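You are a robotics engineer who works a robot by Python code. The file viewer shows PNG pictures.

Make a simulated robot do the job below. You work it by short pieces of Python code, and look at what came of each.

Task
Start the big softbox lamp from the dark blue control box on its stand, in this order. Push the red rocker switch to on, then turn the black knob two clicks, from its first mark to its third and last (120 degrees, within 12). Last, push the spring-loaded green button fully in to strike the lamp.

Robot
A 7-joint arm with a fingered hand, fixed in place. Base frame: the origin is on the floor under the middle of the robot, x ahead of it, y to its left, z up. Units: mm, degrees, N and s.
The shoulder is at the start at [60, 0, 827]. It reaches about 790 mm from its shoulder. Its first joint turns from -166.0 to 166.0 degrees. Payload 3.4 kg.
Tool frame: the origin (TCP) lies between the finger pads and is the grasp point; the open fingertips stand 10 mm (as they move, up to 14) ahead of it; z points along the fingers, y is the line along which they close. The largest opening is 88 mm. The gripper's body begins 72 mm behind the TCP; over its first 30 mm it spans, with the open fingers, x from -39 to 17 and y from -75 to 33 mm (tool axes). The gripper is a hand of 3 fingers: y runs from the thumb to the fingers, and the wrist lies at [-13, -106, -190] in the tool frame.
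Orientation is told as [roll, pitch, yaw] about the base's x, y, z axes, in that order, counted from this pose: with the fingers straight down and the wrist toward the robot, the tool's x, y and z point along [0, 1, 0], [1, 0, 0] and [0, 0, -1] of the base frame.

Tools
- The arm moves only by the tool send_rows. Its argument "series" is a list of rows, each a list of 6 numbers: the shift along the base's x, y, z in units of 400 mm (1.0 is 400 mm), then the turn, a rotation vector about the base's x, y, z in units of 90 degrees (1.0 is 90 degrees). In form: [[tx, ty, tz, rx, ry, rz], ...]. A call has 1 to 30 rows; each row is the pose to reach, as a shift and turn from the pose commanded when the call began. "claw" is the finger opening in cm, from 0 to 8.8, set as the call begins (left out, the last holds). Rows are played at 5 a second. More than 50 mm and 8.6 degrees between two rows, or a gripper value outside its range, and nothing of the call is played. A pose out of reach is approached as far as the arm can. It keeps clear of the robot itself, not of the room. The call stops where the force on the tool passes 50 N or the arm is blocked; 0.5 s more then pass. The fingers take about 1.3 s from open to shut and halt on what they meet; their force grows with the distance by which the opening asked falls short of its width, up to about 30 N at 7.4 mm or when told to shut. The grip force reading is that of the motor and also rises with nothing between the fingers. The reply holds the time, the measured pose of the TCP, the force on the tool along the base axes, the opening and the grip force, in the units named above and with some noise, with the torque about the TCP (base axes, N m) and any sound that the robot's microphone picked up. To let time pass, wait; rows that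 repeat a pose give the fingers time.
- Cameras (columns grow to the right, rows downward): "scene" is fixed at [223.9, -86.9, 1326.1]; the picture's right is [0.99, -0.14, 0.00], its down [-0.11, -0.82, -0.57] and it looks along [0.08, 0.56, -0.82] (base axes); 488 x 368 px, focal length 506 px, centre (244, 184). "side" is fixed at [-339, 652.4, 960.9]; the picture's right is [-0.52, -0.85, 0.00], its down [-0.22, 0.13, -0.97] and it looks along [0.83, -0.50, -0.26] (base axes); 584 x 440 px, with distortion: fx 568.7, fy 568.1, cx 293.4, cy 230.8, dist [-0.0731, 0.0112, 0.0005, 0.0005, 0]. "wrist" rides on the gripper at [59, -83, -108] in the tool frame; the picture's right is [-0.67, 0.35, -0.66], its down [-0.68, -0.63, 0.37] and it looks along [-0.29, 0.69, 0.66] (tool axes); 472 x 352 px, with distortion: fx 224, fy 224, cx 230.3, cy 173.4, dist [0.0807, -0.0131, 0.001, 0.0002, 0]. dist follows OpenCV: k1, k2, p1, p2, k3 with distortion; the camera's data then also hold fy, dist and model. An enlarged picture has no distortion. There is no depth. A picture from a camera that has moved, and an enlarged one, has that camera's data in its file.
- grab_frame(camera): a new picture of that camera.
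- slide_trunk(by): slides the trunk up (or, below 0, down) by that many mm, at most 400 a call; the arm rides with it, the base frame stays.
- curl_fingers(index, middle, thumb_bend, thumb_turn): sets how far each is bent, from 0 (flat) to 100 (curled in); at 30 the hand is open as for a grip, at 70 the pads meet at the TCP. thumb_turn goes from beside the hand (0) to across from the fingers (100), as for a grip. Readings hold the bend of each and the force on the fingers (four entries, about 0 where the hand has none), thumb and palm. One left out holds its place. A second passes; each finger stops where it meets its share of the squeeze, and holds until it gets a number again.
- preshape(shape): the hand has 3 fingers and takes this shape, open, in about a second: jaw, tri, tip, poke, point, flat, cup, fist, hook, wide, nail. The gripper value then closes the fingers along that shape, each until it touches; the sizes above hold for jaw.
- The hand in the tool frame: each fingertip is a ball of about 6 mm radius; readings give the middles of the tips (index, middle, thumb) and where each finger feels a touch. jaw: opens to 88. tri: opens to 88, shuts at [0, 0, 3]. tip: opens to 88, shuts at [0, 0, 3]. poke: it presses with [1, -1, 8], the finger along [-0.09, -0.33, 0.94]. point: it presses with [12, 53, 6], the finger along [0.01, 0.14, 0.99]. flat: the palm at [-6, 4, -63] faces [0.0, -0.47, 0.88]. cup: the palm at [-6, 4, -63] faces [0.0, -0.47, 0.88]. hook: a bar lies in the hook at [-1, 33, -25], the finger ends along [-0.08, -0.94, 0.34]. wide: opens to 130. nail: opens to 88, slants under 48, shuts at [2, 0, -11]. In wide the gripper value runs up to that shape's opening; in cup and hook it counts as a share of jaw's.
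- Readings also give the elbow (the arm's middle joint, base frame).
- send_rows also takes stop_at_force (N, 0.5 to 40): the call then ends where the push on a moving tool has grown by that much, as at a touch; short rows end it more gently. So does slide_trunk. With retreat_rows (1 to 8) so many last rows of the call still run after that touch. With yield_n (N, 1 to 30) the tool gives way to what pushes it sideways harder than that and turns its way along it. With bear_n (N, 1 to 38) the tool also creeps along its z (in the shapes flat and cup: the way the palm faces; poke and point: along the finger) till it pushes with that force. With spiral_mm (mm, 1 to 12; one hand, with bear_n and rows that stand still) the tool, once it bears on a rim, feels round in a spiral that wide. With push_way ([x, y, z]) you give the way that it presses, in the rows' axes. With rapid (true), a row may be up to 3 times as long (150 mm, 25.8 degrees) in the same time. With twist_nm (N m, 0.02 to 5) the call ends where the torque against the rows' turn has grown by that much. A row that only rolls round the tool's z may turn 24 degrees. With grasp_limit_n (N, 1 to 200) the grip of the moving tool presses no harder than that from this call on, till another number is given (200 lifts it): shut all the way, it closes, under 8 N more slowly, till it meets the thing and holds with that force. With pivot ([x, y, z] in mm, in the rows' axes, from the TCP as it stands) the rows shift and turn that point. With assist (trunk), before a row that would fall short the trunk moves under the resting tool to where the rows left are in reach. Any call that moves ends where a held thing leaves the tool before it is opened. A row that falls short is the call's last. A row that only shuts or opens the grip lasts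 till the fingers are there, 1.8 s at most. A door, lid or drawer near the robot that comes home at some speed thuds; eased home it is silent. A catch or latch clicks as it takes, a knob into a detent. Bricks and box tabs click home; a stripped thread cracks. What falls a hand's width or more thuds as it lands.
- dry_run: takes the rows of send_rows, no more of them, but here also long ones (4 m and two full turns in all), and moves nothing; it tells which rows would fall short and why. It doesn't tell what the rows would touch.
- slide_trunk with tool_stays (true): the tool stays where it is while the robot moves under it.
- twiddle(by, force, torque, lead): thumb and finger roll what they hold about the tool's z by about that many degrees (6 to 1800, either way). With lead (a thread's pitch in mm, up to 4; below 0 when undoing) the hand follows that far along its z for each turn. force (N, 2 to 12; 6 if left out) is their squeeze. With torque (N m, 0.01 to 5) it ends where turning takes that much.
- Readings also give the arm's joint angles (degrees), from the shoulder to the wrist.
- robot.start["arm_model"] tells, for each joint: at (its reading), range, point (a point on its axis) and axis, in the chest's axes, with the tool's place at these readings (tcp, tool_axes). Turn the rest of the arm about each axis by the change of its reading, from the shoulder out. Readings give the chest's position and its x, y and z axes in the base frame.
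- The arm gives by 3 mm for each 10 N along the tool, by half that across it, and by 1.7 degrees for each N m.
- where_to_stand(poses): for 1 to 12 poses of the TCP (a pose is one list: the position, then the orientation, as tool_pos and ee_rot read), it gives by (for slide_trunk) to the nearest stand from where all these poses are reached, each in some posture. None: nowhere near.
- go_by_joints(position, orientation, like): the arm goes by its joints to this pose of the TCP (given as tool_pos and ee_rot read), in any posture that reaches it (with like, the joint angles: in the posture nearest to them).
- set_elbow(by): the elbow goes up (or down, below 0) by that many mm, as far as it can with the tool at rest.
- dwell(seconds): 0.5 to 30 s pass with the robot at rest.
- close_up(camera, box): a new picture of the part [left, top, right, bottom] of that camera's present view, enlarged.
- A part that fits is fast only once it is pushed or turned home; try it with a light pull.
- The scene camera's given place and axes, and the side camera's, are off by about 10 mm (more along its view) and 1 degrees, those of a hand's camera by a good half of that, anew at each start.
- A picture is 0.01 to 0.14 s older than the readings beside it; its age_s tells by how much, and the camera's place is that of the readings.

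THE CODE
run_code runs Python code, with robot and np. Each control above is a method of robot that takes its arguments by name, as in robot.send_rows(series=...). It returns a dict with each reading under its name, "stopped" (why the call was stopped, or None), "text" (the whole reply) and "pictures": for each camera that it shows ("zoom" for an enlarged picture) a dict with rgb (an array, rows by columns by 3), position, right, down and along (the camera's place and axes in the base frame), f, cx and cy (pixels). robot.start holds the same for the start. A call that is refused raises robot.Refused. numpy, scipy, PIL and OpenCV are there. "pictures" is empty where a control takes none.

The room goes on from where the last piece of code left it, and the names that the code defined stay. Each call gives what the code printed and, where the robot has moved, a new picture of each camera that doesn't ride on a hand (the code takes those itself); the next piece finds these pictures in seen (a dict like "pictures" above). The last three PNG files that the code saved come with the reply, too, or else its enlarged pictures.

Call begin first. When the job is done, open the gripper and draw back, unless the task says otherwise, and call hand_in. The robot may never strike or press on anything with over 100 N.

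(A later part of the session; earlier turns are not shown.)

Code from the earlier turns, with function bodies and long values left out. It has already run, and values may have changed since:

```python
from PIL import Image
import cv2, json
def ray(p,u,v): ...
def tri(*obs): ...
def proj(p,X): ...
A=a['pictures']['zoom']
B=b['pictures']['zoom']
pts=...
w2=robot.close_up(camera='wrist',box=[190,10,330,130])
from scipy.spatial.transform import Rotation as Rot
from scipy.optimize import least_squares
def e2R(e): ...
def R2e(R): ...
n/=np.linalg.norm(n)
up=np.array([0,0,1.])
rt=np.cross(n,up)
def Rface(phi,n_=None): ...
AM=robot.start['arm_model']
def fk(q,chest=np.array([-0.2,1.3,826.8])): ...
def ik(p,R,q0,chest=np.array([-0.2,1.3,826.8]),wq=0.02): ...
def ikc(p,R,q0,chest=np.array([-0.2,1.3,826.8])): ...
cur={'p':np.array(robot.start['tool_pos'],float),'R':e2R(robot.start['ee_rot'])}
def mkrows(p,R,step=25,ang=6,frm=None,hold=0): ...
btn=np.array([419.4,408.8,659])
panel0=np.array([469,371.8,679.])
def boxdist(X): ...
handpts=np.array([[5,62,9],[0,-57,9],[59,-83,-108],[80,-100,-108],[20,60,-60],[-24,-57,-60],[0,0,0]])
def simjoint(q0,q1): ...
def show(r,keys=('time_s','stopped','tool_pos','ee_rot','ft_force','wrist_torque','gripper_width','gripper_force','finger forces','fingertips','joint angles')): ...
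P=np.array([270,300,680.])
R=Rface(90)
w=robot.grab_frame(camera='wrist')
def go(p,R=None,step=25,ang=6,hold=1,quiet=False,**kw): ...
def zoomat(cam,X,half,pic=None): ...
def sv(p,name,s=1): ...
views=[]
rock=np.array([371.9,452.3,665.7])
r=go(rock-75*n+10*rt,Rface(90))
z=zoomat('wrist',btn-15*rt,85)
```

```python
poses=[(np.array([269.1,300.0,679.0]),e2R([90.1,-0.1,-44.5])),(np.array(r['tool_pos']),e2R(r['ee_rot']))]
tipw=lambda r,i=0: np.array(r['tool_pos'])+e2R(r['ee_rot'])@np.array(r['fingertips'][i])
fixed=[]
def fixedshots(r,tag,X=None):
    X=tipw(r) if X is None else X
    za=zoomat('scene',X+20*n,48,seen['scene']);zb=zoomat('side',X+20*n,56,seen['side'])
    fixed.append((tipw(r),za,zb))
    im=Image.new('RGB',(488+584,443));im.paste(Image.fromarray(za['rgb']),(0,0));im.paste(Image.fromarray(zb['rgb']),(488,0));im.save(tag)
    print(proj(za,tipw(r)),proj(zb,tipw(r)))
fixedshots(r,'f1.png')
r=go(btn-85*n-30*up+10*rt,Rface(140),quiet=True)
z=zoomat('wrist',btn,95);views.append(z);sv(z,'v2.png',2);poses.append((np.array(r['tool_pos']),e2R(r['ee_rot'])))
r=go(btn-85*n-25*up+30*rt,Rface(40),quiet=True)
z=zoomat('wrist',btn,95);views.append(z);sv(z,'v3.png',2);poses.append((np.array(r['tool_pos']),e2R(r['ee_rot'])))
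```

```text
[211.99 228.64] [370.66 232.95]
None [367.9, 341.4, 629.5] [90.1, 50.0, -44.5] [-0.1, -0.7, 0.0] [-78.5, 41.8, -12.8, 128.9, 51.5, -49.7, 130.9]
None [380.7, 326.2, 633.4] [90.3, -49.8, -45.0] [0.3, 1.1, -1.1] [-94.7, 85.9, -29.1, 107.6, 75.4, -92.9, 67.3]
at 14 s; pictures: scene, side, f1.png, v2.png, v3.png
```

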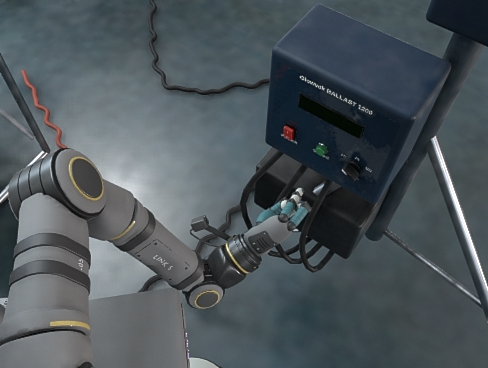

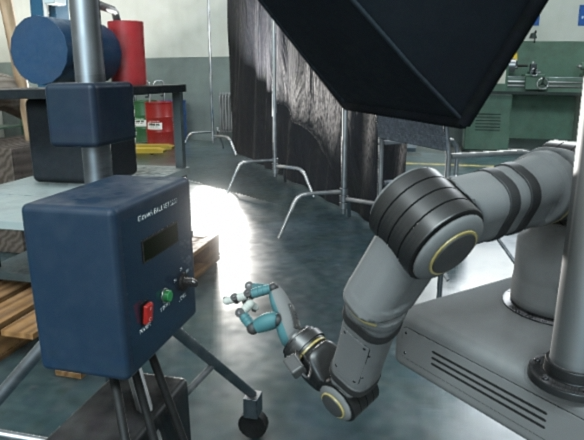

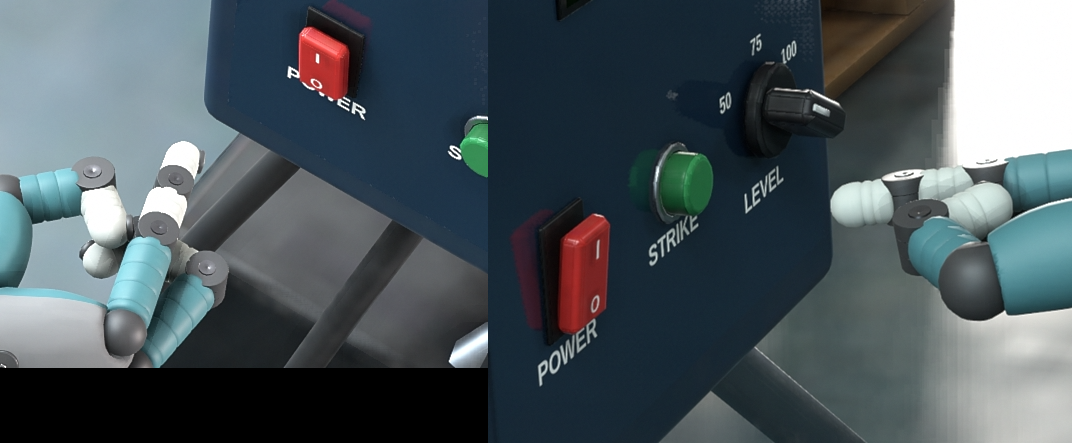

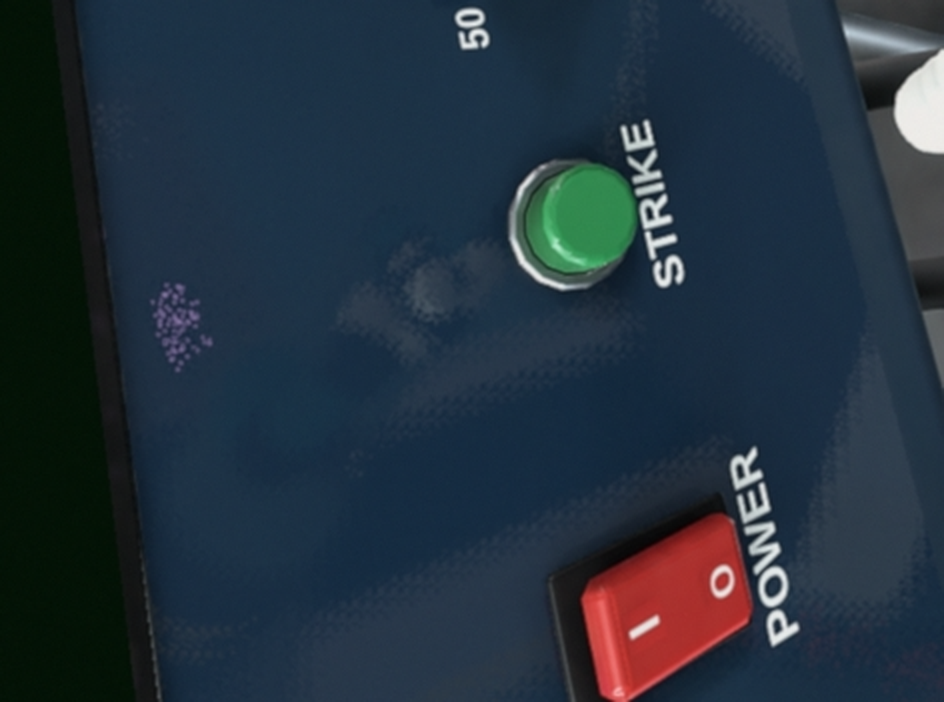

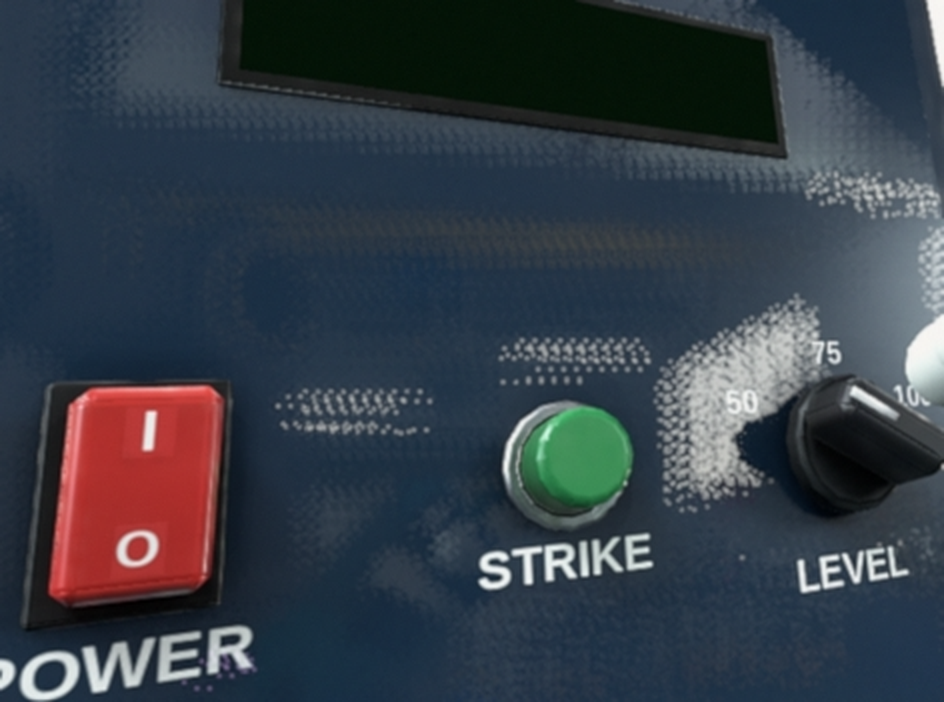

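```python
W2=w2['pictures']['zoom']
h=lambda d:{k:((u-0.5)/2,(v-0.5)/2) for k,(u,v) in d.items()}
obs=[('wrist',views[0],h({'I':(394,646),'btn':(628,341),'50':(664,166),'75':(683,53),'dispBL':(99,396),'ptr':(784,99)})),
('wrist',views[1],h({'I':(456,545),'O':(515,602),'btn':(622,299),'50':(629,163),'75':(636,70),'100':(698,46),'dispBL':(177,298),'dispTL':(12,163),'ptr':(741,98),'tip1':(648,378)})),
('wrist',views[2],h({'I':(644,627),'O':(722,581),'btn':(592,213),'50':(473,29)})),
('wrist',views[3],h({'I':(149,431),'O':(137,549),'btn':(587,455),'50':(741,402),'75':(826,353),'dispBL':(219,85),'dispBR':(787,158),'ptr':(875,404)})),
('wrist',W2,{'I':(126,236),'O':(108,248),'btn':(191,263),'50':(236,263),'75':(268,261),'100':(276,279),'dispBL':(204,155),'dispTL':(248,111),'dispBR':(321,219),'ptr':(253,301)}),
('scene',A,{**{k:v[0] for k,v in pts.items() if k!='POWER'},'dispBR':(389,163)}),
('side',B,{k:v[1] for k,v in pts.items() if k!='POWER'}),
('scene',fixed[0][1],{'tip1':(182,159),'I':(317,58)}),
('side',fixed[0][2],{'tip1':(366,204),'I':(110,250)})]
known={'tip1':fixed[0][0]}
def corr(p,x):
    Rc=np.array([p['right'],p['down'],p['along']]).T
    q=dict(p);Rn=Rc@Rot.from_rotvec(x[3:],degrees=True).as_matrix()
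    q['position']=np.array(p['position'])+Rc@x[:3];q['right'],q['down'],q['along']=Rn.T
    return q
def BA(obs,known):
    names=sorted({k for _,_,d in obs for k in d if k not in known})
    X0=[tri(*[(p,*d[k]) for _,p,d in obs if k in d])[0] for k in names]
    ci={'wrist':0,'scene':1,'side':2};nw=len(obs)
    def f(x):
        C=x[:18].reshape(3,6);E=x[18:18+6*nw].reshape(nw,6);Xs=dict(zip(names,x[18+6*nw:].reshape(-1,3)));Xs.update(known);res=[]
        for j,(c,p,d) in enumerate(obs):
            q=corr(p,C[ci[c]]+(E[j] if c=='wrist' else 0))
            for k,uv in d.items(): res+=list((proj(q,Xs[k])-uv)/(2.5 if k.startswith('tip') else 1.0))
        res+=list(C[0]/[4,4,4,.5,.5,.5])+list(C[1]/[10,10,15,1,1,1])+list(C[2]/[10,10,15,1,1,1])+list((E/[.3,.3,.3,.08,.08,.08]).ravel())
        return np.array(res)
    s=least_squares(f,np.r_[np.zeros(18+6*nw),np.ravel(X0)])
    cov=np.linalg.inv(s.jac.T@s.jac);sd=np.sqrt(np.diag(cov))[18+6*nw:].reshape(-1,3)
    print('rms',np.sqrt(np.mean(s.fun**2)),'max',abs(s.fun).max());C=s.x[:18].reshape(3,6);print(C)
    Xs=dict(zip(names,s.x[18+6*nw:].reshape(-1,3)))
    for (k,v),e in zip(Xs.items(),sd): print(k,v,e,'u,v',round(v@rt,1),round(v@n,1))
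    return dict(zip(ci,C)),Xs
CAL,XS=BA(obs,known)
```

```text
rms 0.5335159158078568 max 3.4292508030132467
[[-2.23 -0.81 -7.6  -0.25 -0.05  0.34]
 [-4.05 -2.36  0.36 -1.69  0.9   0.66]
 [-6.57  4.82  6.25 -0.3   0.51  0.09]]
100 [497.86 343.8  650.55] [1.01 0.5  0.51] u,v 113.1 594.4
50 [464.92 377.05 650.28] [0.77 0.42 0.39] u,v 66.3 594.9
75 [481.47 360.57 660.8 ] [0.87 0.44 0.42] u,v 89.7 594.8
I [384.33 442.42 646.9 ] [0.52 0.48 0.41] u,v -36.9 584.9
O [385.82 444.02 631.07] [0.56 0.51 0.42] u,v -37.0 587.1
btn [432.09 398.03 639.92] [0.64 0.42 0.38] u,v 28.2 586.8
dispBL [397.44 444.59 707.84] [0.55 0.53 0.49] u,v -29.1 595.6
dispBR [478.51 362.99 708.44] [0.87 0.55 0.55] u,v 85.9 594.4
dispTL [396.83 444.69 740.83] [1.18 0.62 0.59] u,v -29.6 595.3
ptr [459.77 348.83 643.93] [0.81 0.41 0.39] u,v 82.5 571.2
at 14 s; pictures: none, as the robot has not moved
```

```python
n=n+0.0075*rt;n/=np.linalg.norm(n);rt=np.cross(n,up)
for k,v in XS.items(): print(k,round(v@rt,1),round(v@n,1),round(v[2],1))
tipoff=np.array([1.8,-0.6,1.3])
R90=Rface(90)
def tcp_for(contact,R): return contact-6*n-R@tipoff
cI=XS['I']+1.5*up
r=go(XS['I']-70*n,R90,quiet=True)
r=go(tcp_for(cI,R90)-12*n,R90,step=10,hold=3,stop_at_force=4)
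def look(X,name,half=(36,44,70)):
    ims=[]
    for cam,hf in zip(('scene','side','wrist'),half):
        p=robot.grab_frame(camera=cam)['pictures'][cam]
        z=zoomat(cam,X,hf,corr(p,CAL[cam]));ims.append(z)
    im=Image.new('RGB',(488+584+472,443));x=0
    for z in ims: im.paste(Image.fromarray(z['rgb']),(x,0));x+=z['rgb'].shape[1]
    im.save(name);return ims
L=look(XS['I'],'l.png')
print(tipw(r)-cI,(tipw(r)-cI)@rt,(tipw(r)-cI)@n)
```

```text
100 108.7 595.2 650.6
50 61.9 595.4 650.3
75 85.2 595.4 660.8
I -41.3 584.6 646.9
O -41.4 586.8 631.1
btn 23.8 587.0 639.9
dispBL -33.6 595.4 707.8
dispBR 81.4 595.1 708.4
dispTL -34.1 595.0 740.8
ptr 78.2 571.8 643.9
None [335.5, 392.4, 648.5] [90.2, -0.2, -45.0] [0.3, -0.5, -0.1] [-94.9, 61.2, -16.2, 108.8, 81.5, -74.5, 81.6]
time_s: 19.3
tool_pos: [372.3, 425.9, 646.2]
ee_rot: [90.2, -0.2, -45.0]
ft_force: [-0.7, -0.2, 0.1]
mean force: [-0.02, 0.28, -0.14]
wrist_torque: [0.01, -0.01, 0.02]
gripper_width: 0.2
gripper_force: 0.1
shape: poke
bend: [71.0, 92.0, 100.0, 100.0]
finger forces: [0.0, 0.0, 0.1, 0.1, 0.0, 0.0]
fingertips: [[1.8, -0.6, 1.3], [-8.5, -2.7, -39.1], [3.9, -3.5, -35.1]]
joint angles: [-90.3, 65.2, -17.6, 97.9, 79.7, -70.8, 76.0]
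elbow: [69.9, 252.7, 908.9]
joints allow a turn about the tool's z of: [170.0, -160.0]
trunk travel left (down, up): [-300.0, 290.0]
chest position: [-0.7, 1.6, 827.2]
chest axes: [[1.0, 0.0, 0.0007], [0.0, 1.0, -0.0014], [-0.0007, 0.0014, 1.0]]
[-11.54 -15.18  -0.4 ] 2.5806290714004 -18.89515111468207
at 19 s; pictures: scene, side, l.png
```

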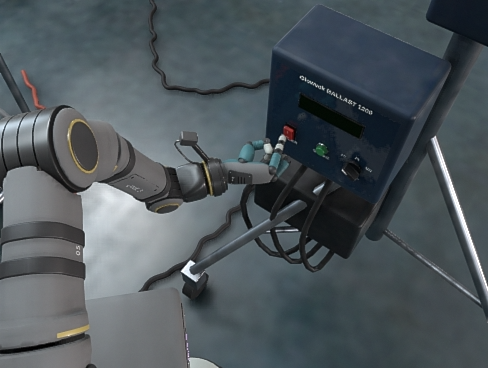

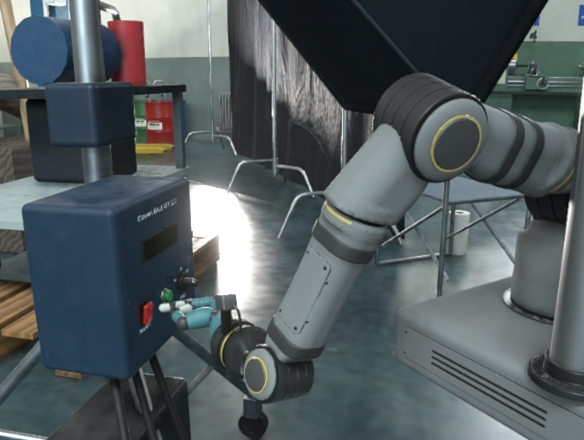

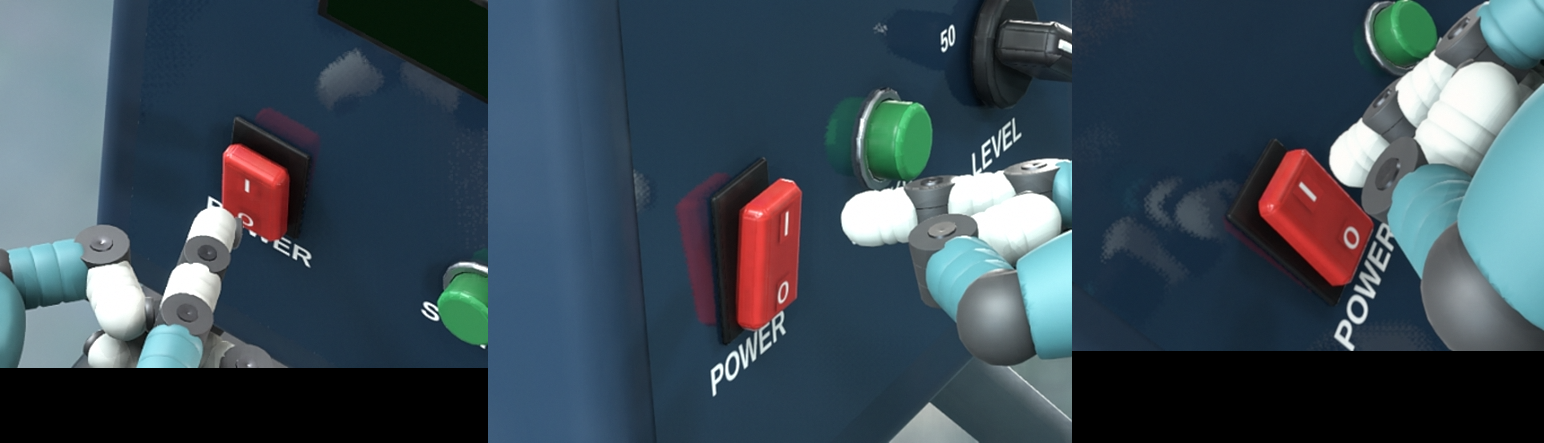

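```python
cs=[corr(z,CAL[c]) for z,c in zip(L,('scene','side','wrist'))]
T,e=tri((cs[0],213,229),(cs[1],378,218),(cs[2],283,160));I_,e2=tri((cs[0],247,186),(cs[1],298,224),(cs[2],235,191))
print(T-tipw(r),e,I_-XS['I'],e2,(T-I_)@rt,(T-I_)@n,(T-I_)[2])
uvz=lambda X:np.array([X@rt,X@n,X[2]])
def brief(r): print(r['stopped'],'uvz',uvz(np.array(r['tool_pos'])),'F',uvz(np.array(r.get('mean force',r['ft_force']))),'ff',r['finger forces'],'tip',r['fingertips'][0],[l for l in r['text'].split('\n') if 'sound' in l or 'touch' in l or 'hear' in l])
print('cmd',uvz(cur['p']));brief(r)
r=go(cur['p']-2*rt+0.7*up+6*n,step=3,hold=3,quiet=True,stop_at_force=3);brief(r)
r=go(cur['p']+9*n,step=1,hold=2,stop_at_force=2);brief(r)
L=look(XS['I'],'l.png')
```

```text
[-0.19  2.47  0.27] [0.6, 1.3, 1.5] [-0.15  0.87 -0.78] [0.5, 1.1, 1.3] 1.4189013786955538 -17.794330140224627 2.1488479712021444
cmd [-40.73 565.28 646.6 ]
None uvz [-38.14 564.4  646.2 ] F [-0.21  0.18 -0.14] ff [0.0, 0.0, 0.1, 0.1, 0.0, 0.0] tip [1.8, -0.6, 1.3] []
None [374.1, 432.8, 647.1] [90.2, -0.2, -45.0] [-1.2, 0.0, 0.4] [-89.9, 65.5, -17.5, 96.4, 79.8, -70.6, 74.8]
None uvz [-41.75 570.55 647.1 ] F [-0.04  0.04 -0.17] ff [0.1, 0.0, 0.0, 0.0, 0.0, 0.0] tip [1.8, -0.6, 1.3] []
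time_s: 23.1
tool_pos: [381.4, 440.4, 646.3]
ee_rot: [90.2, -0.2, -45.0]
ft_force: [0.8, -0.4, 0.7]
mean force: [-0.42, -0.28, -0.06]
wrist_torque: [0.02, 0.0, 0.01]
gripper_width: 0.2
gripper_force: 0.0
shape: poke
bend: [71.0, 92.0, 100.0, 100.0]
finger forces: [0.3, 0.0, 0.0, 0.0, 0.1, 0.1]
fingertips: [[1.7, -2.0, 2.0], [-8.5, -2.7, -39.1], [3.9, -3.5, -35.1]]
joint angles: [-89.0, 66.5, -17.7, 94.0, 79.6, -69.9, 73.7]
elbow: [76.5, 251.8, 900.8]
joints allow a turn about the tool's z of: [170.0, -170.0]
trunk travel left (down, up): [-300.0, 290.0]
chest position: [-0.7, 1.6, 827.2]
chest axes: [[1.0, 0.0, 0.0007], [0.0, 1.0, -0.0014], [-0.0007, 0.0014, 1.0]]
heard: click
None uvz [-41.97 581.08 646.3 ] F [-0.1  -0.5  -0.06] ff [0.3, 0.0, 0.0, 0.0, 0.1, 0.1] tip [1.7, -2.0, 2.0] ['heard: click']
at 23 s; pictures: scene, side, l.png
```

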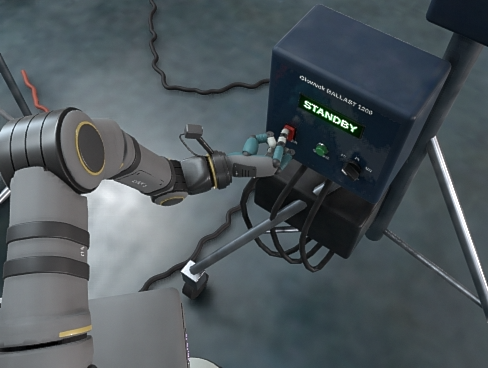

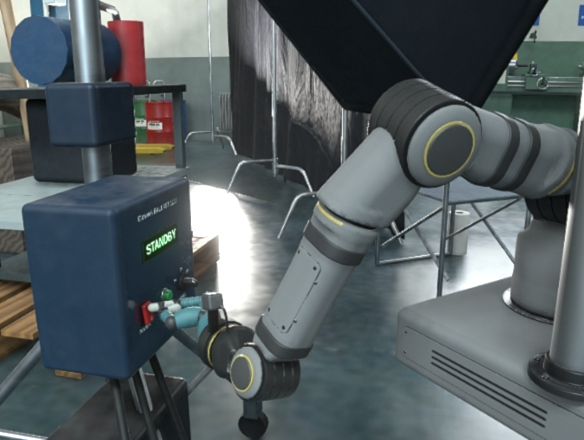

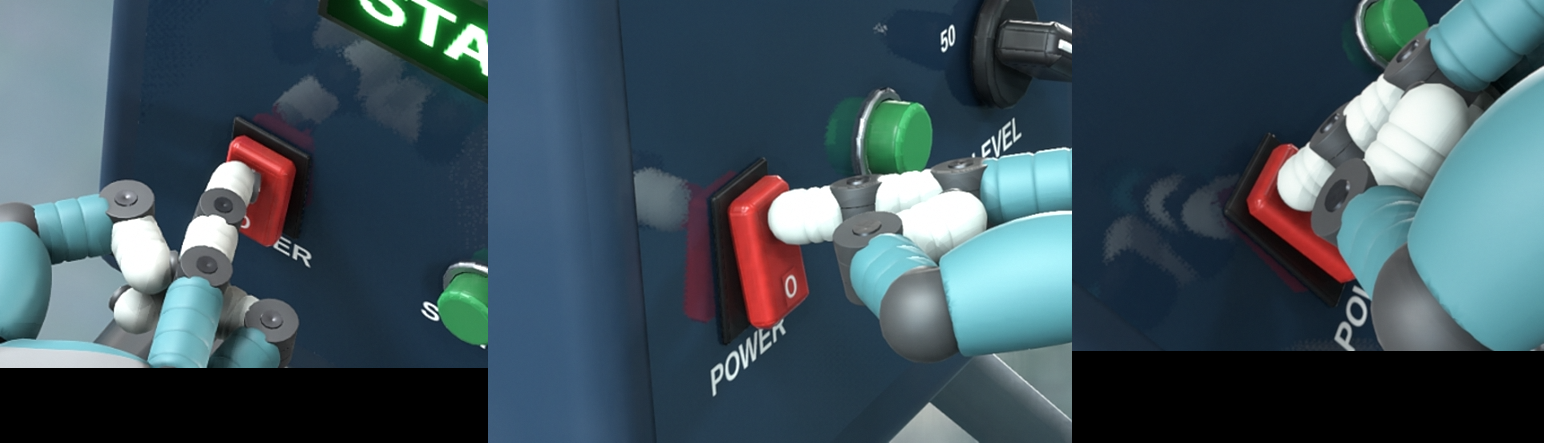

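```python
XYZ=lambda u,v,z:u*rt+v*n+z*up
r=go(cur['p']-55*n,step=12,quiet=True)
r=go(XYZ(85.2,510,639.7),Rface(30),quiet=True)
r=robot.preshape(shape='jaw')
r=go(cur['p'],hold=6,claw=4.0);brief(r)
KN=XYZ(85.2,585,639.7)
L=look(KN,'l.png',half=(36,44,55))
z=robot.grab_frame(camera='wrist')['pictures']['wrist'];sv(z,'w.png',2)
```

```text
None [341.6, 401.2, 647.3] [90.2, -0.2, -45.0] [-0.3, 0.6, 1.2] [-94.1, 62.2, -16.6, 106.2, 81.3, -73.7, 80.3]
None [421.9, 299.3, 638.8] [89.7, -60.0, -44.6] [0.1, -0.5, 0.4] [-90.6, 93.8, -35.9, 105.4, 72.2, -93.6, 67.3]
time_s: 31.7
tool_pos: [421.9, 299.2, 638.9]
ee_rot: [89.7, -60.0, -44.6]
ft_force: [0.2, 0.4, 0.3]
mean force: [0.05, 0.07, -0.05]
wrist_torque: [0.02, 0.03, 0.01]
gripper_width: 39.5
gripper_force: 0.0
shape: jaw
bend: [51.0, 52.0, 51.0, 100.0]
finger forces: [0.1, 0.0, 0.0, 0.0, 0.0, 0.1]
fingertips: [[4.2, 25.9, 4.3], [-9.1, 26.6, 3.4], [0.4, -25.3, 1.7]]
joint angles: [-90.7, 93.7, -35.8, 105.5, 72.3, -93.6, 67.3]
elbow: [78.9, 257.1, 787.0]
joints allow a turn about the tool's z of: [140.0, -10.0]
trunk travel left (down, up): [-306.0, 284.0]
chest position: [-0.6, 0.6, 832.6]
chest axes: [[1.0, 0.0, 0.0006], [0.0, 1.0, -0.0013], [-0.0006, 0.0013, 1.0]]
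None uvz [ 86.54 509.93 638.9 ] F [-0.01  0.08 -0.05] ff [0.1, 0.0, 0.0, 0.0, 0.0, 0.1] tip [4.2, 25.9, 4.3] []
at 32 s; pictures: scene, side, l.png, w.png
```

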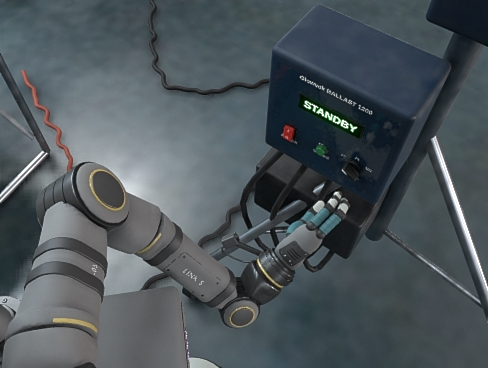

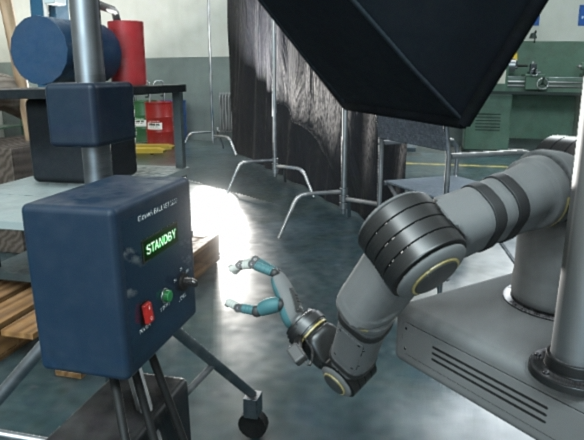

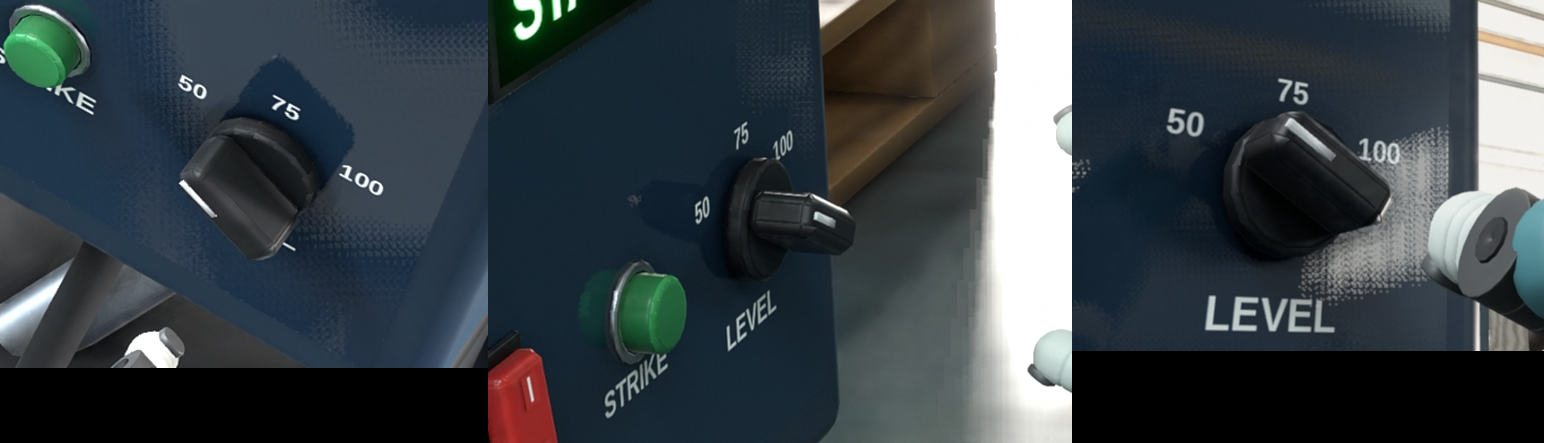

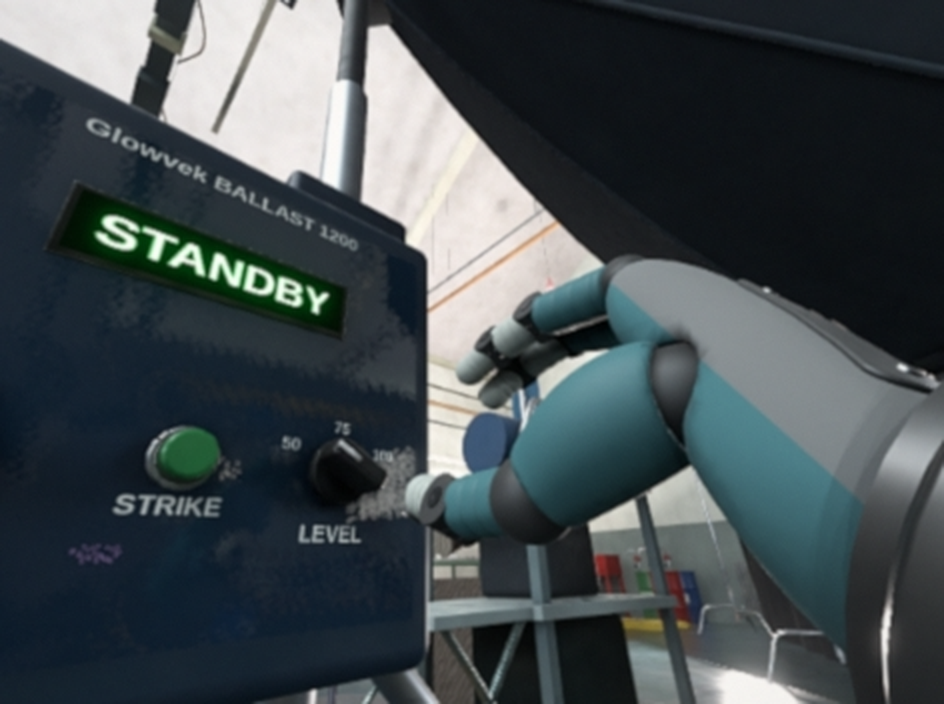

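```python
cs=[corr(z,CAL[c]) for z,c in zip(L,('scene','side','wrist'))]
for nm,o in {'ptr_out':((182,183),(816-488,215),(1289-1072,122)),'ptr_in':((215,216),(833-488,224),(1333-1072,154)),'75':((286,108),(741-488,136),(1293-1072,92)),'50':((192,87),(702-488,211),(1185-1072,123)),'100':((361,180),(783-488,146),(1379-1072,152))}.items():
    X,e=tri(*[(c,*q) for c,q in zip(cs,o)]);print(nm,uvz(X),e)
def overlay(cs,u0,z0,ang,name,S=2):
    out=[]
    for c in cs:
        im=cv2.resize(np.clip((c['rgb']/255.)**0.6*255,0,255).astype(np.uint8),None,fx=S,fy=S,interpolation=cv2.INTER_CUBIC)
        def poly(P,col): cv2.polylines(im,[np.array([proj(c,x)*S+0.5 for x in P]).round().astype(np.int32)],True,col,1)
        t=np.linspace(0,2*np.pi,60)
        for v,col in ((595.3,(255,255,0)),(590.5,(255,0,0))): poly([XYZ(u0+15*np.cos(a),v,z0+15*np.sin(a)) for a in t],col)
        d=np.sin(np.radians(ang))*rt+np.cos(np.radians(ang))*up;e=np.cross(n,d)
        C=XYZ(u0,572,z0);poly([C+d*a+e*b for a,b in ((14,4),(14,-4),(-14,-4),(-14,4))],(0,255,0));poly([C,C+14*d],(255,0,255))
        u,v=(proj(c,XYZ(u0,585,z0))*S).astype(int);u=np.clip(u,250,im.shape[1]-250);v=np.clip(v,250,im.shape[0]-250)
        out.append(im[v-250:v+250,u-250:u+250])
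    Image.fromarray(np.hstack(out)).save(name)
overlay(cs,85.2,639.7,-60,'o.png')
```

```text
ptr_out [ 73.52 571.63 646.94] [0.1, 0.3, 0.3]
ptr_in [ 83.5  571.67 641.51] [0.2, 0.7, 0.6]
75 [ 85.6  595.42 660.87] [0.1, 0.4, 0.3]
50 [ 61.96 595.27 650.34] [0.1, 0.4, 0.4]
100 [108.59 595.24 650.34] [0.1, 0.2, 0.2]
at 32 s; pictures: o.png
```

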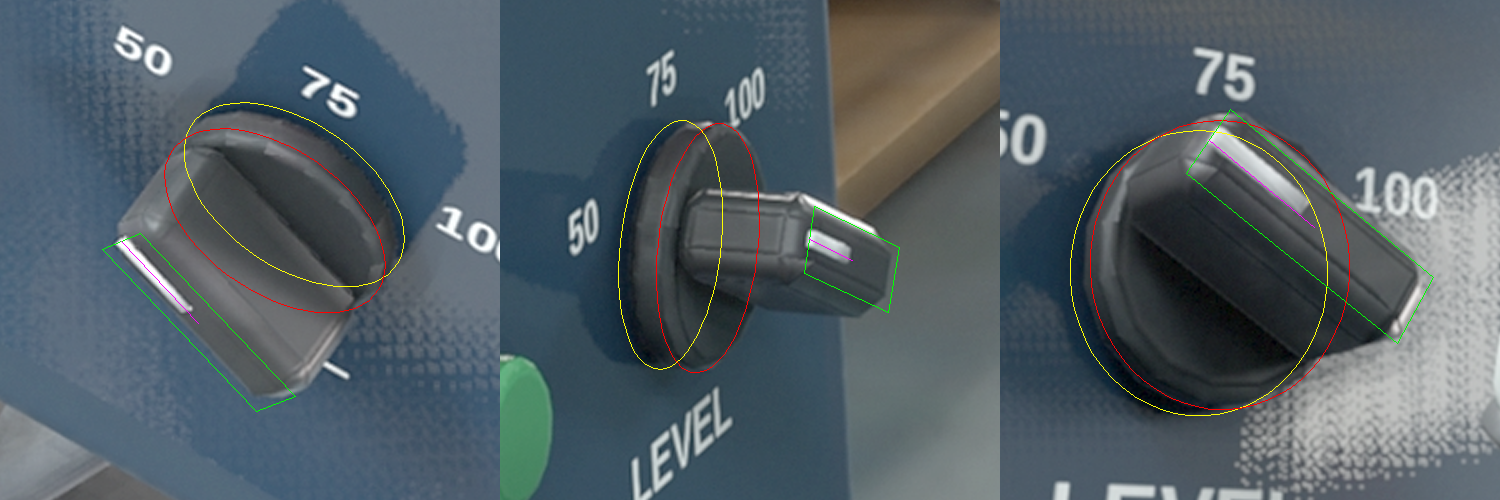

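```python
r=go(XYZ(85.0,560,640.2),step=10,hold=3,quiet=True,claw=3.0,stop_at_force=4);brief(r)
r=go(XYZ(85.0,576,640.2),step=4,hold=3,stop_at_force=3);brief(r)
L=look(KN,'l.png',half=(36,44,70))
```

```text
None [455.5, 334.9, 639.4] [89.7, -60.0, -44.6] [0.0, 0.5, -0.2] [-86.7, 94.8, -39.0, 95.3, 69.1, -89.1, 61.5]
None uvz [ 85.04 558.93 639.4 ] F [-0.06  0.13 -0.01] ff [0.0, 0.0, 0.0, 0.0, 0.1, 0.0] tip [4.8, 20.4, 2.8] []
time_s: 36.2
tool_pos: [466.9, 347.1, 638.7]
ee_rot: [89.7, -60.0, -44.6]
ft_force: [-0.8, 0.0, 0.7]
mean force: [0.28, 0.08, 0.24]
wrist_torque: [0.03, -0.01, -0.01]
gripper_width: 30.4
gripper_force: 0.1
shape: jaw
bend: [57.0, 57.0, 55.0, 100.0]
finger forces: [0.0, 0.0, 0.1, 0.0, 0.0, 0.1]
fingertips: [[4.8, 20.4, 2.8], [-8.9, 20.6, 2.7], [0.4, -20.5, 1.6]]
joint angles: [-84.9, 95.4, -39.9, 91.3, 68.2, -87.5, 59.5]
elbow: [103.2, 253.5, 780.5]
joints allow a turn about the tool's z of: [360.0, -40.0]
trunk travel left (down, up): [-306.0, 284.0]
chest position: [-0.5, 0.7, 832.6]
chest axes: [[1.0, 0.0, 0.0005], [0.0, 1.0, -0.0013], [-0.0005, 0.0013, 1.0]]
None uvz [ 84.47 575.62 638.7 ] F [0.14 0.25 0.24] ff [0.0, 0.0, 0.1, 0.0, 0.0, 0.1] tip [4.8, 20.4, 2.8] []
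at 36 s; pictures: scene, side, l.png
```

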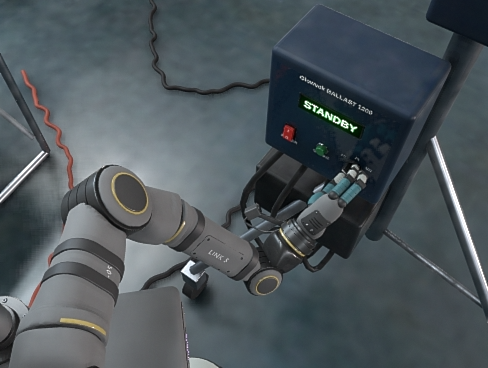

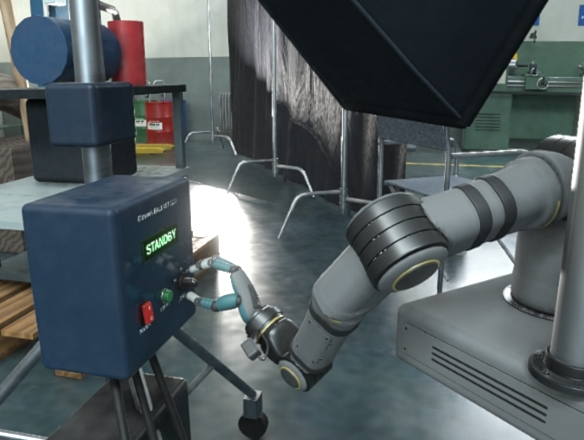

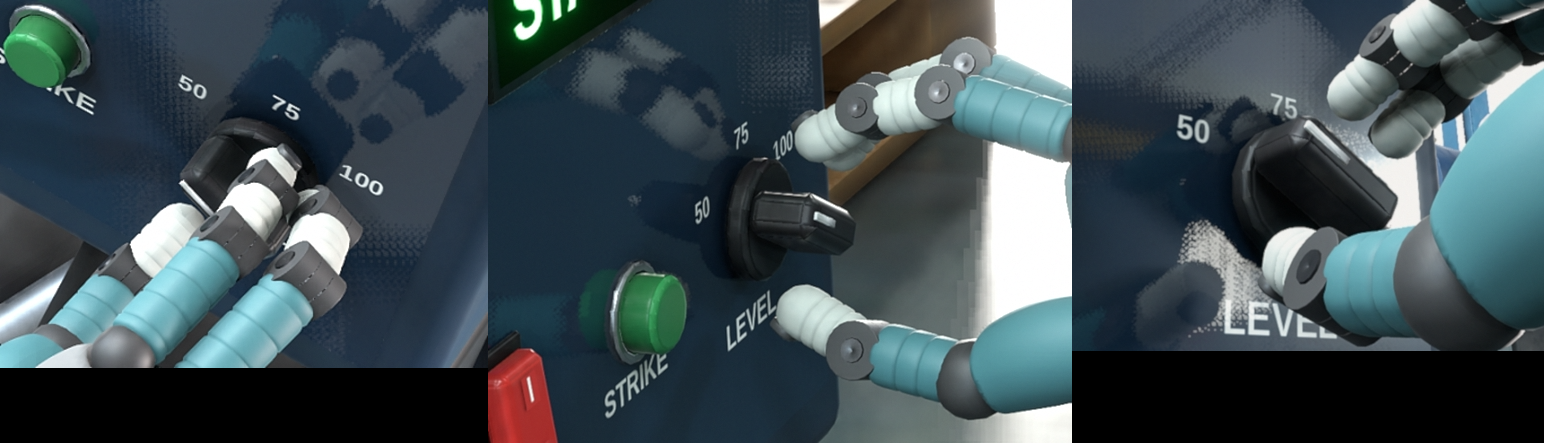

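```python
r=go(XYZ(85.6,578.2,641.0),step=1.5,hold=3,quiet=True,stop_at_force=3);brief(r)
r=go(cur['p'],hold=7,claw=0,grasp_limit_n=15);brief(r)
L=look(KN,'l.png',half=(36,44,70))
print(robot.dry_run(series=mkrows(cur['p'],Rface(155),ang=5))['text'])
```

```text
None [469.1, 348.8, 641.0] [89.7, -60.0, -44.6] [0.3, 0.0, -0.8] [-84.9, 95.1, -40.1, 91.1, 68.0, -87.2, 59.2]
None uvz [ 84.82 578.38 641.  ] F [-0.26  0.28 -0.25] ff [0.1, 0.1, 0.0, 0.0, 0.0, 0.1] tip [4.8, 20.4, 2.8] []
time_s: 41.0
tool_pos: [469.6, 348.3, 641.4]
ee_rot: [89.8, -59.7, -44.8]
ft_force: [0.7, -1.0, 2.0]
mean force: [1.41, -1.41, 0.97]
wrist_torque: [0.02, -0.02, -0.02]
gripper_width: 5.5
gripper_force: 14.9
shape: jaw
bend: [68.0, 69.0, 65.0, 100.0]
finger forces: [11.3, 4.1, 0.1, 0.1, 12.6, 0.1]
fingertips: [[7.5, 6.7, 4.8], [-8.7, 7.1, 2.0], [1.1, -11.4, 1.7]]
touch: [[7.0, 2.9, 3.8], [-9.6, 3.1, 3.3], [0.6, -8.9, 2.0]]
joint angles: [-84.7, 95.1, -40.1, 91.0, 68.0, -87.2, 59.4]
elbow: [106.4, 255.1, 783.7]
joints allow a turn about the tool's z of: [360.0, -40.0]
trunk travel left (down, up): [-306.0, 284.0]
chest position: [-0.5, 0.4, 832.7]
chest axes: [[1.0, 0.0, 0.0005], [0.0, 1.0, -0.001], [-0.0005, 0.001, 1.0]]
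None uvz [ 85.52 578.38 641.4 ] F [1.99 0.   0.97] ff [11.3, 4.1, 0.1, 0.1, 12.6, 0.1] tip [7.5, 6.7, 4.8] ['touch: [[7.0, 2.9, 3.8], [-9.6, 3.1, 3.3], [0.6, -8.9, 2.0]]']
every row is in reach
fingertips at the last pose, as now bent (base frame): [[479.0, 345.0, 639.0], [468.0, 354.0, 631.0], [468.0, 352.0, 651.0]]
at 41 s; pictures: scene, side, l.png
```

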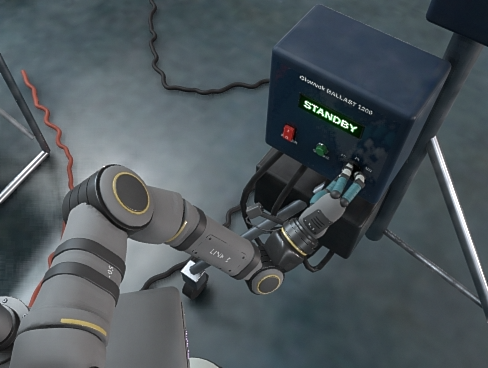

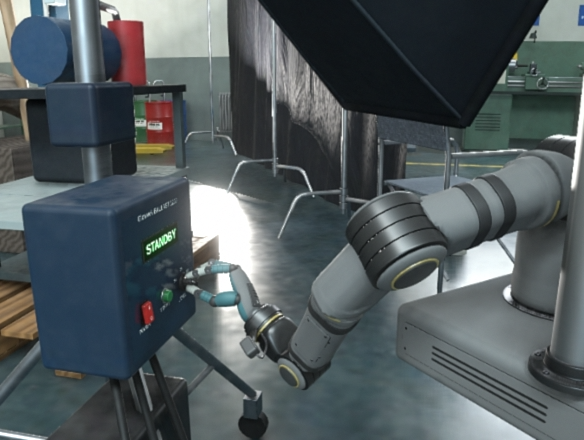

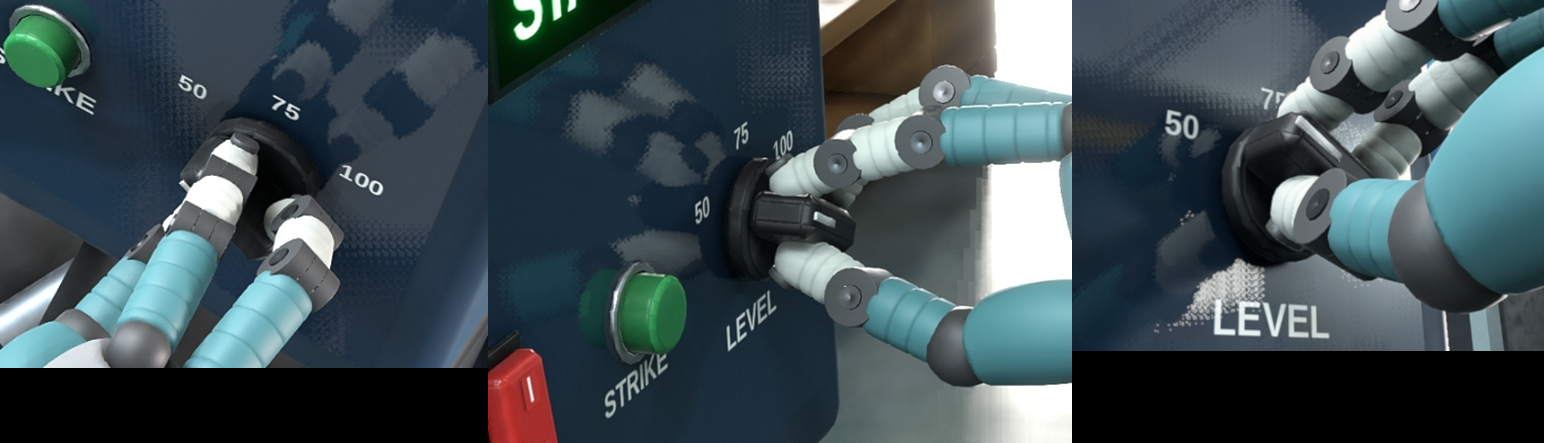

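```python
AX=XYZ(85.2,578.2,640.0)
def turnto(phi,**kw):
    R=Rface(phi)
    r=go(AX+R@np.array([0,1.2,0]),R,ang=4,hold=3,quiet=True,**kw)
    print('phi',phi,'Tn',round(float(np.array(r['wrist_torque'])@n),3),r['fingertips']);brief(r);return r
for ph in (45,60,75,90):
    r=turnto(ph,twist_nm=0.5)
    if r['stopped'] or np.linalg.norm(r['ft_force'])>12: break
L=look(KN,'l.png',half=(36,44,70))
```

```text
None [469.5, 348.4, 641.4] [90.0, -45.1, -44.6] [0.8, 1.1, 2.4] [-84.3, 88.9, -36.0, 93.7, 68.2, -82.7, 67.3]
phi 45 Tn -0.035 [[2.7, 6.6, 3.9], [-8.9, 7.0, 1.9], [1.1, -11.4, 1.7]]
None uvz [ 85.38 578.38 641.4 ] F [-0.76  0.37  1.75] ff [11.0, 2.8, 0.0, 0.1, 13.2, 0.0] tip [2.7, 6.6, 3.9] ['touch: [[3.5, 4.1, 4.2], [-9.0, 3.0, 1.5], [2.6, -7.1, 2.1]]']
None [469.6, 348.6, 641.3] [89.9, -30.0, -45.0] [-0.1, -1.2, 3.2] [-84.4, 83.1, -32.9, 96.4, 69.0, -76.4, 75.3]
phi 60 Tn 0.007 [[2.7, 6.6, 3.9], [-8.9, 7.1, 3.2], [-0.8, -10.8, 2.3]]
None uvz [ 85.31 578.59 641.3 ] F [2.02 0.01 2.83] ff [11.8, 3.7, 0.1, 0.0, 12.4, 0.0] tip [2.7, 6.6, 3.9] ['touch: [[2.8, 4.1, 3.9], [-9.0, 3.4, 2.9], [0.2, -6.4, 1.6]]']
None [469.8, 348.1, 641.0] [90.0, -15.1, -45.3] [2.3, 0.4, 2.2] [-83.1, 76.1, -29.6, 99.9, 67.6, -70.4, 83.8]
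phi 75 Tn 0.0 [[2.7, 6.6, 3.9], [-8.9, 7.1, 3.2], [-0.8, -10.8, 2.3]]
None uvz [ 85.81 578.38 641.  ] F [2.21 1.58 2.55] ff [11.2, 3.2, 0.0, 0.0, 12.3, 0.0] tip [2.7, 6.6, 3.9] ['touch: [[3.1, 4.7, 3.8], [-9.4, 3.4, 2.7], [0.2, -6.7, 1.6]]']
None [469.7, 348.0, 641.0] [90.0, 0.1, -45.2] [1.4, -2.4, 2.8] [-82.3, 69.0, -27.8, 104.0, 65.4, -62.7, 92.8]
phi 90 Tn -0.014 [[2.7, 6.6, 3.9], [-9.2, 7.9, 2.7], [-1.6, -11.0, 1.8]]
None uvz [ 85.81 578.24 641.  ] F [ 2.65 -0.27  2.59] ff [11.0, 4.2, 0.1, 0.1, 12.4, 0.1] tip [2.7, 6.6, 3.9] ['touch: [[3.4, 4.5, 4.2], [-8.4, 4.3, 3.2], [-1.3, -6.9, 1.9]]', 'heard: click']
at 47 s; pictures: scene, side, l.png
```

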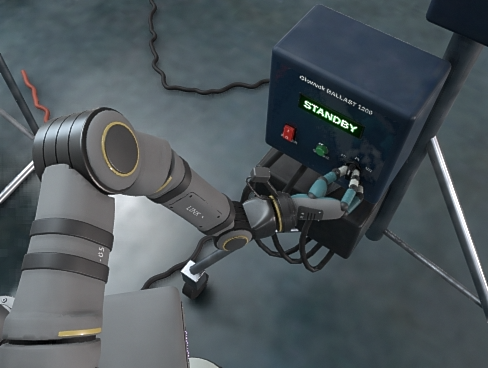

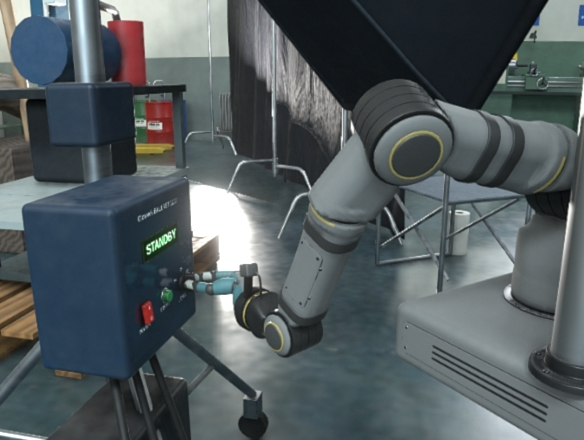

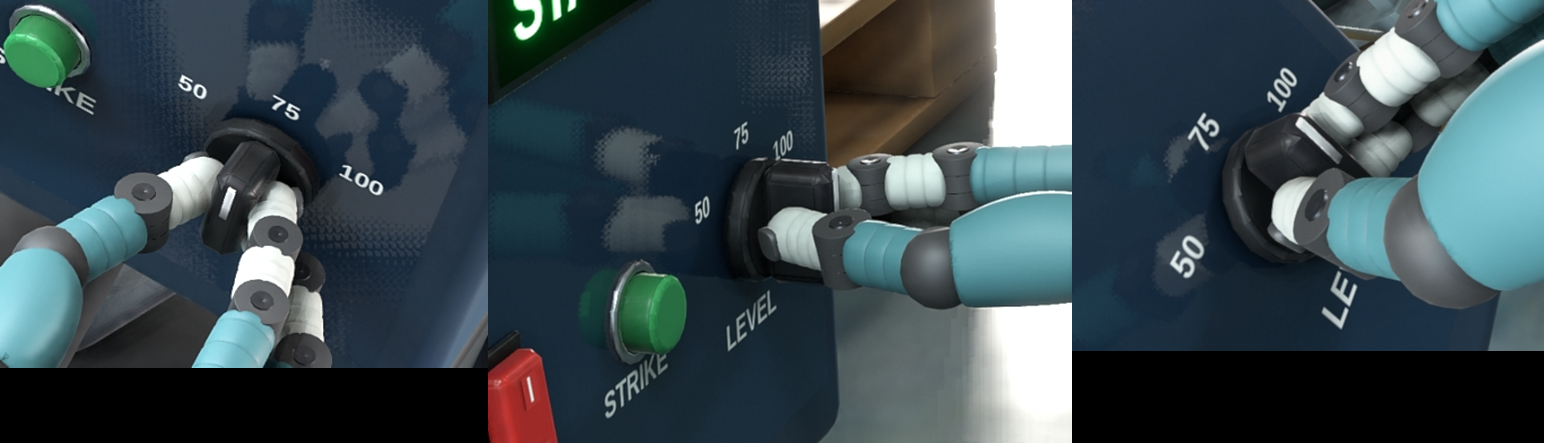

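```python
AX=XYZ(85.5,578.2,640.5)
for ph in (105,120,135,150):
    r=turnto(ph,twist_nm=0.3)
    if r['stopped'] or np.linalg.norm(r['ft_force'])>12: break
L=look(KN,'l.png',half=(36,44,70))
```

```text
None [470.1, 346.8, 639.6] [89.7, 15.0, -45.4] [1.8, -2.4, 2.7] [-79.5, 61.8, -25.4, 107.8, 60.7, -55.3, 102.3]
phi 105 Tn 0.014 [[2.7, 6.6, 3.9], [-9.2, 7.9, 2.7], [-1.6, -11.0, 1.8]]
None uvz [ 86.94 577.67 639.6 ] F [ 3.64 -0.18  1.82] ff [11.6, 4.1, 0.0, 0.1, 12.8, 0.0] tip [2.7, 6.6, 3.9] ['touch: [[2.8, 4.4, 4.3], [-9.4, 3.9, 2.7], [-1.1, -6.9, 1.6]]']
None [471.4, 348.1, 638.7] [89.8, 30.1, -45.4] [2.3, -2.1, 1.9] [-75.5, 55.1, -22.6, 111.1, 53.9, -48.2, 113.3]
phi 120 Tn -0.014 [[2.7, 6.6, 3.9], [-9.2, 7.9, 2.7], [-1.6, -11.0, 1.8]]
None uvz [ 86.94 579.51 638.7 ] F [ 2.78 -0.09  1.4 ] ff [11.1, 3.6, 0.0, 0.0, 13.4, 0.1] tip [2.7, 6.6, 3.9] ['touch: [[2.7, 4.1, 4.2], [-8.5, 4.0, 2.9], [-0.3, -6.8, 2.7]]']
None [471.4, 348.1, 638.3] [89.7, 45.0, -45.2] [3.3, -2.4, 0.7] [-70.2, 48.9, -19.9, 114.2, 43.4, -41.0, 126.9]
phi 135 Tn -0.028 [[2.7, 6.6, 3.9], [-9.2, 7.9, 2.7], [-1.6, -11.0, 1.8]]
None uvz [ 86.94 579.51 638.3 ] F [ 4.   -0.41  0.01] ff [11.5, 4.0, 0.1, 0.1, 12.8, 0.1] tip [2.7, 6.6, 3.9] ['touch: [[2.9, 4.4, 4.0], [-8.4, 3.9, 3.0], [-1.3, -6.9, 1.6]]']
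None [470.8, 346.0, 637.9] [89.7, 59.9, -45.6] [1.8, -2.2, -0.2] [-61.2, 43.6, -13.7, 116.0, 31.1, -35.6, 141.0]
phi 150 Tn -0.021 [[2.7, 6.6, 3.9], [-9.2, 7.9, 2.7], [-0.5, -10.6, 2.5]]
None uvz [ 88.  577.6 637.9] F [ 2.57 -0.59 -0.11] ff [11.4, 4.1, 0.1, 0.1, 13.2, 0.0] tip [2.7, 6.6, 3.9] ['touch: [[3.4, 3.5, 4.0], [-8.3, 4.1, 3.3], [-0.2, -7.2, 0.8]]', 'heard: click']
at 53 s; pictures: scene, side, l.png
```

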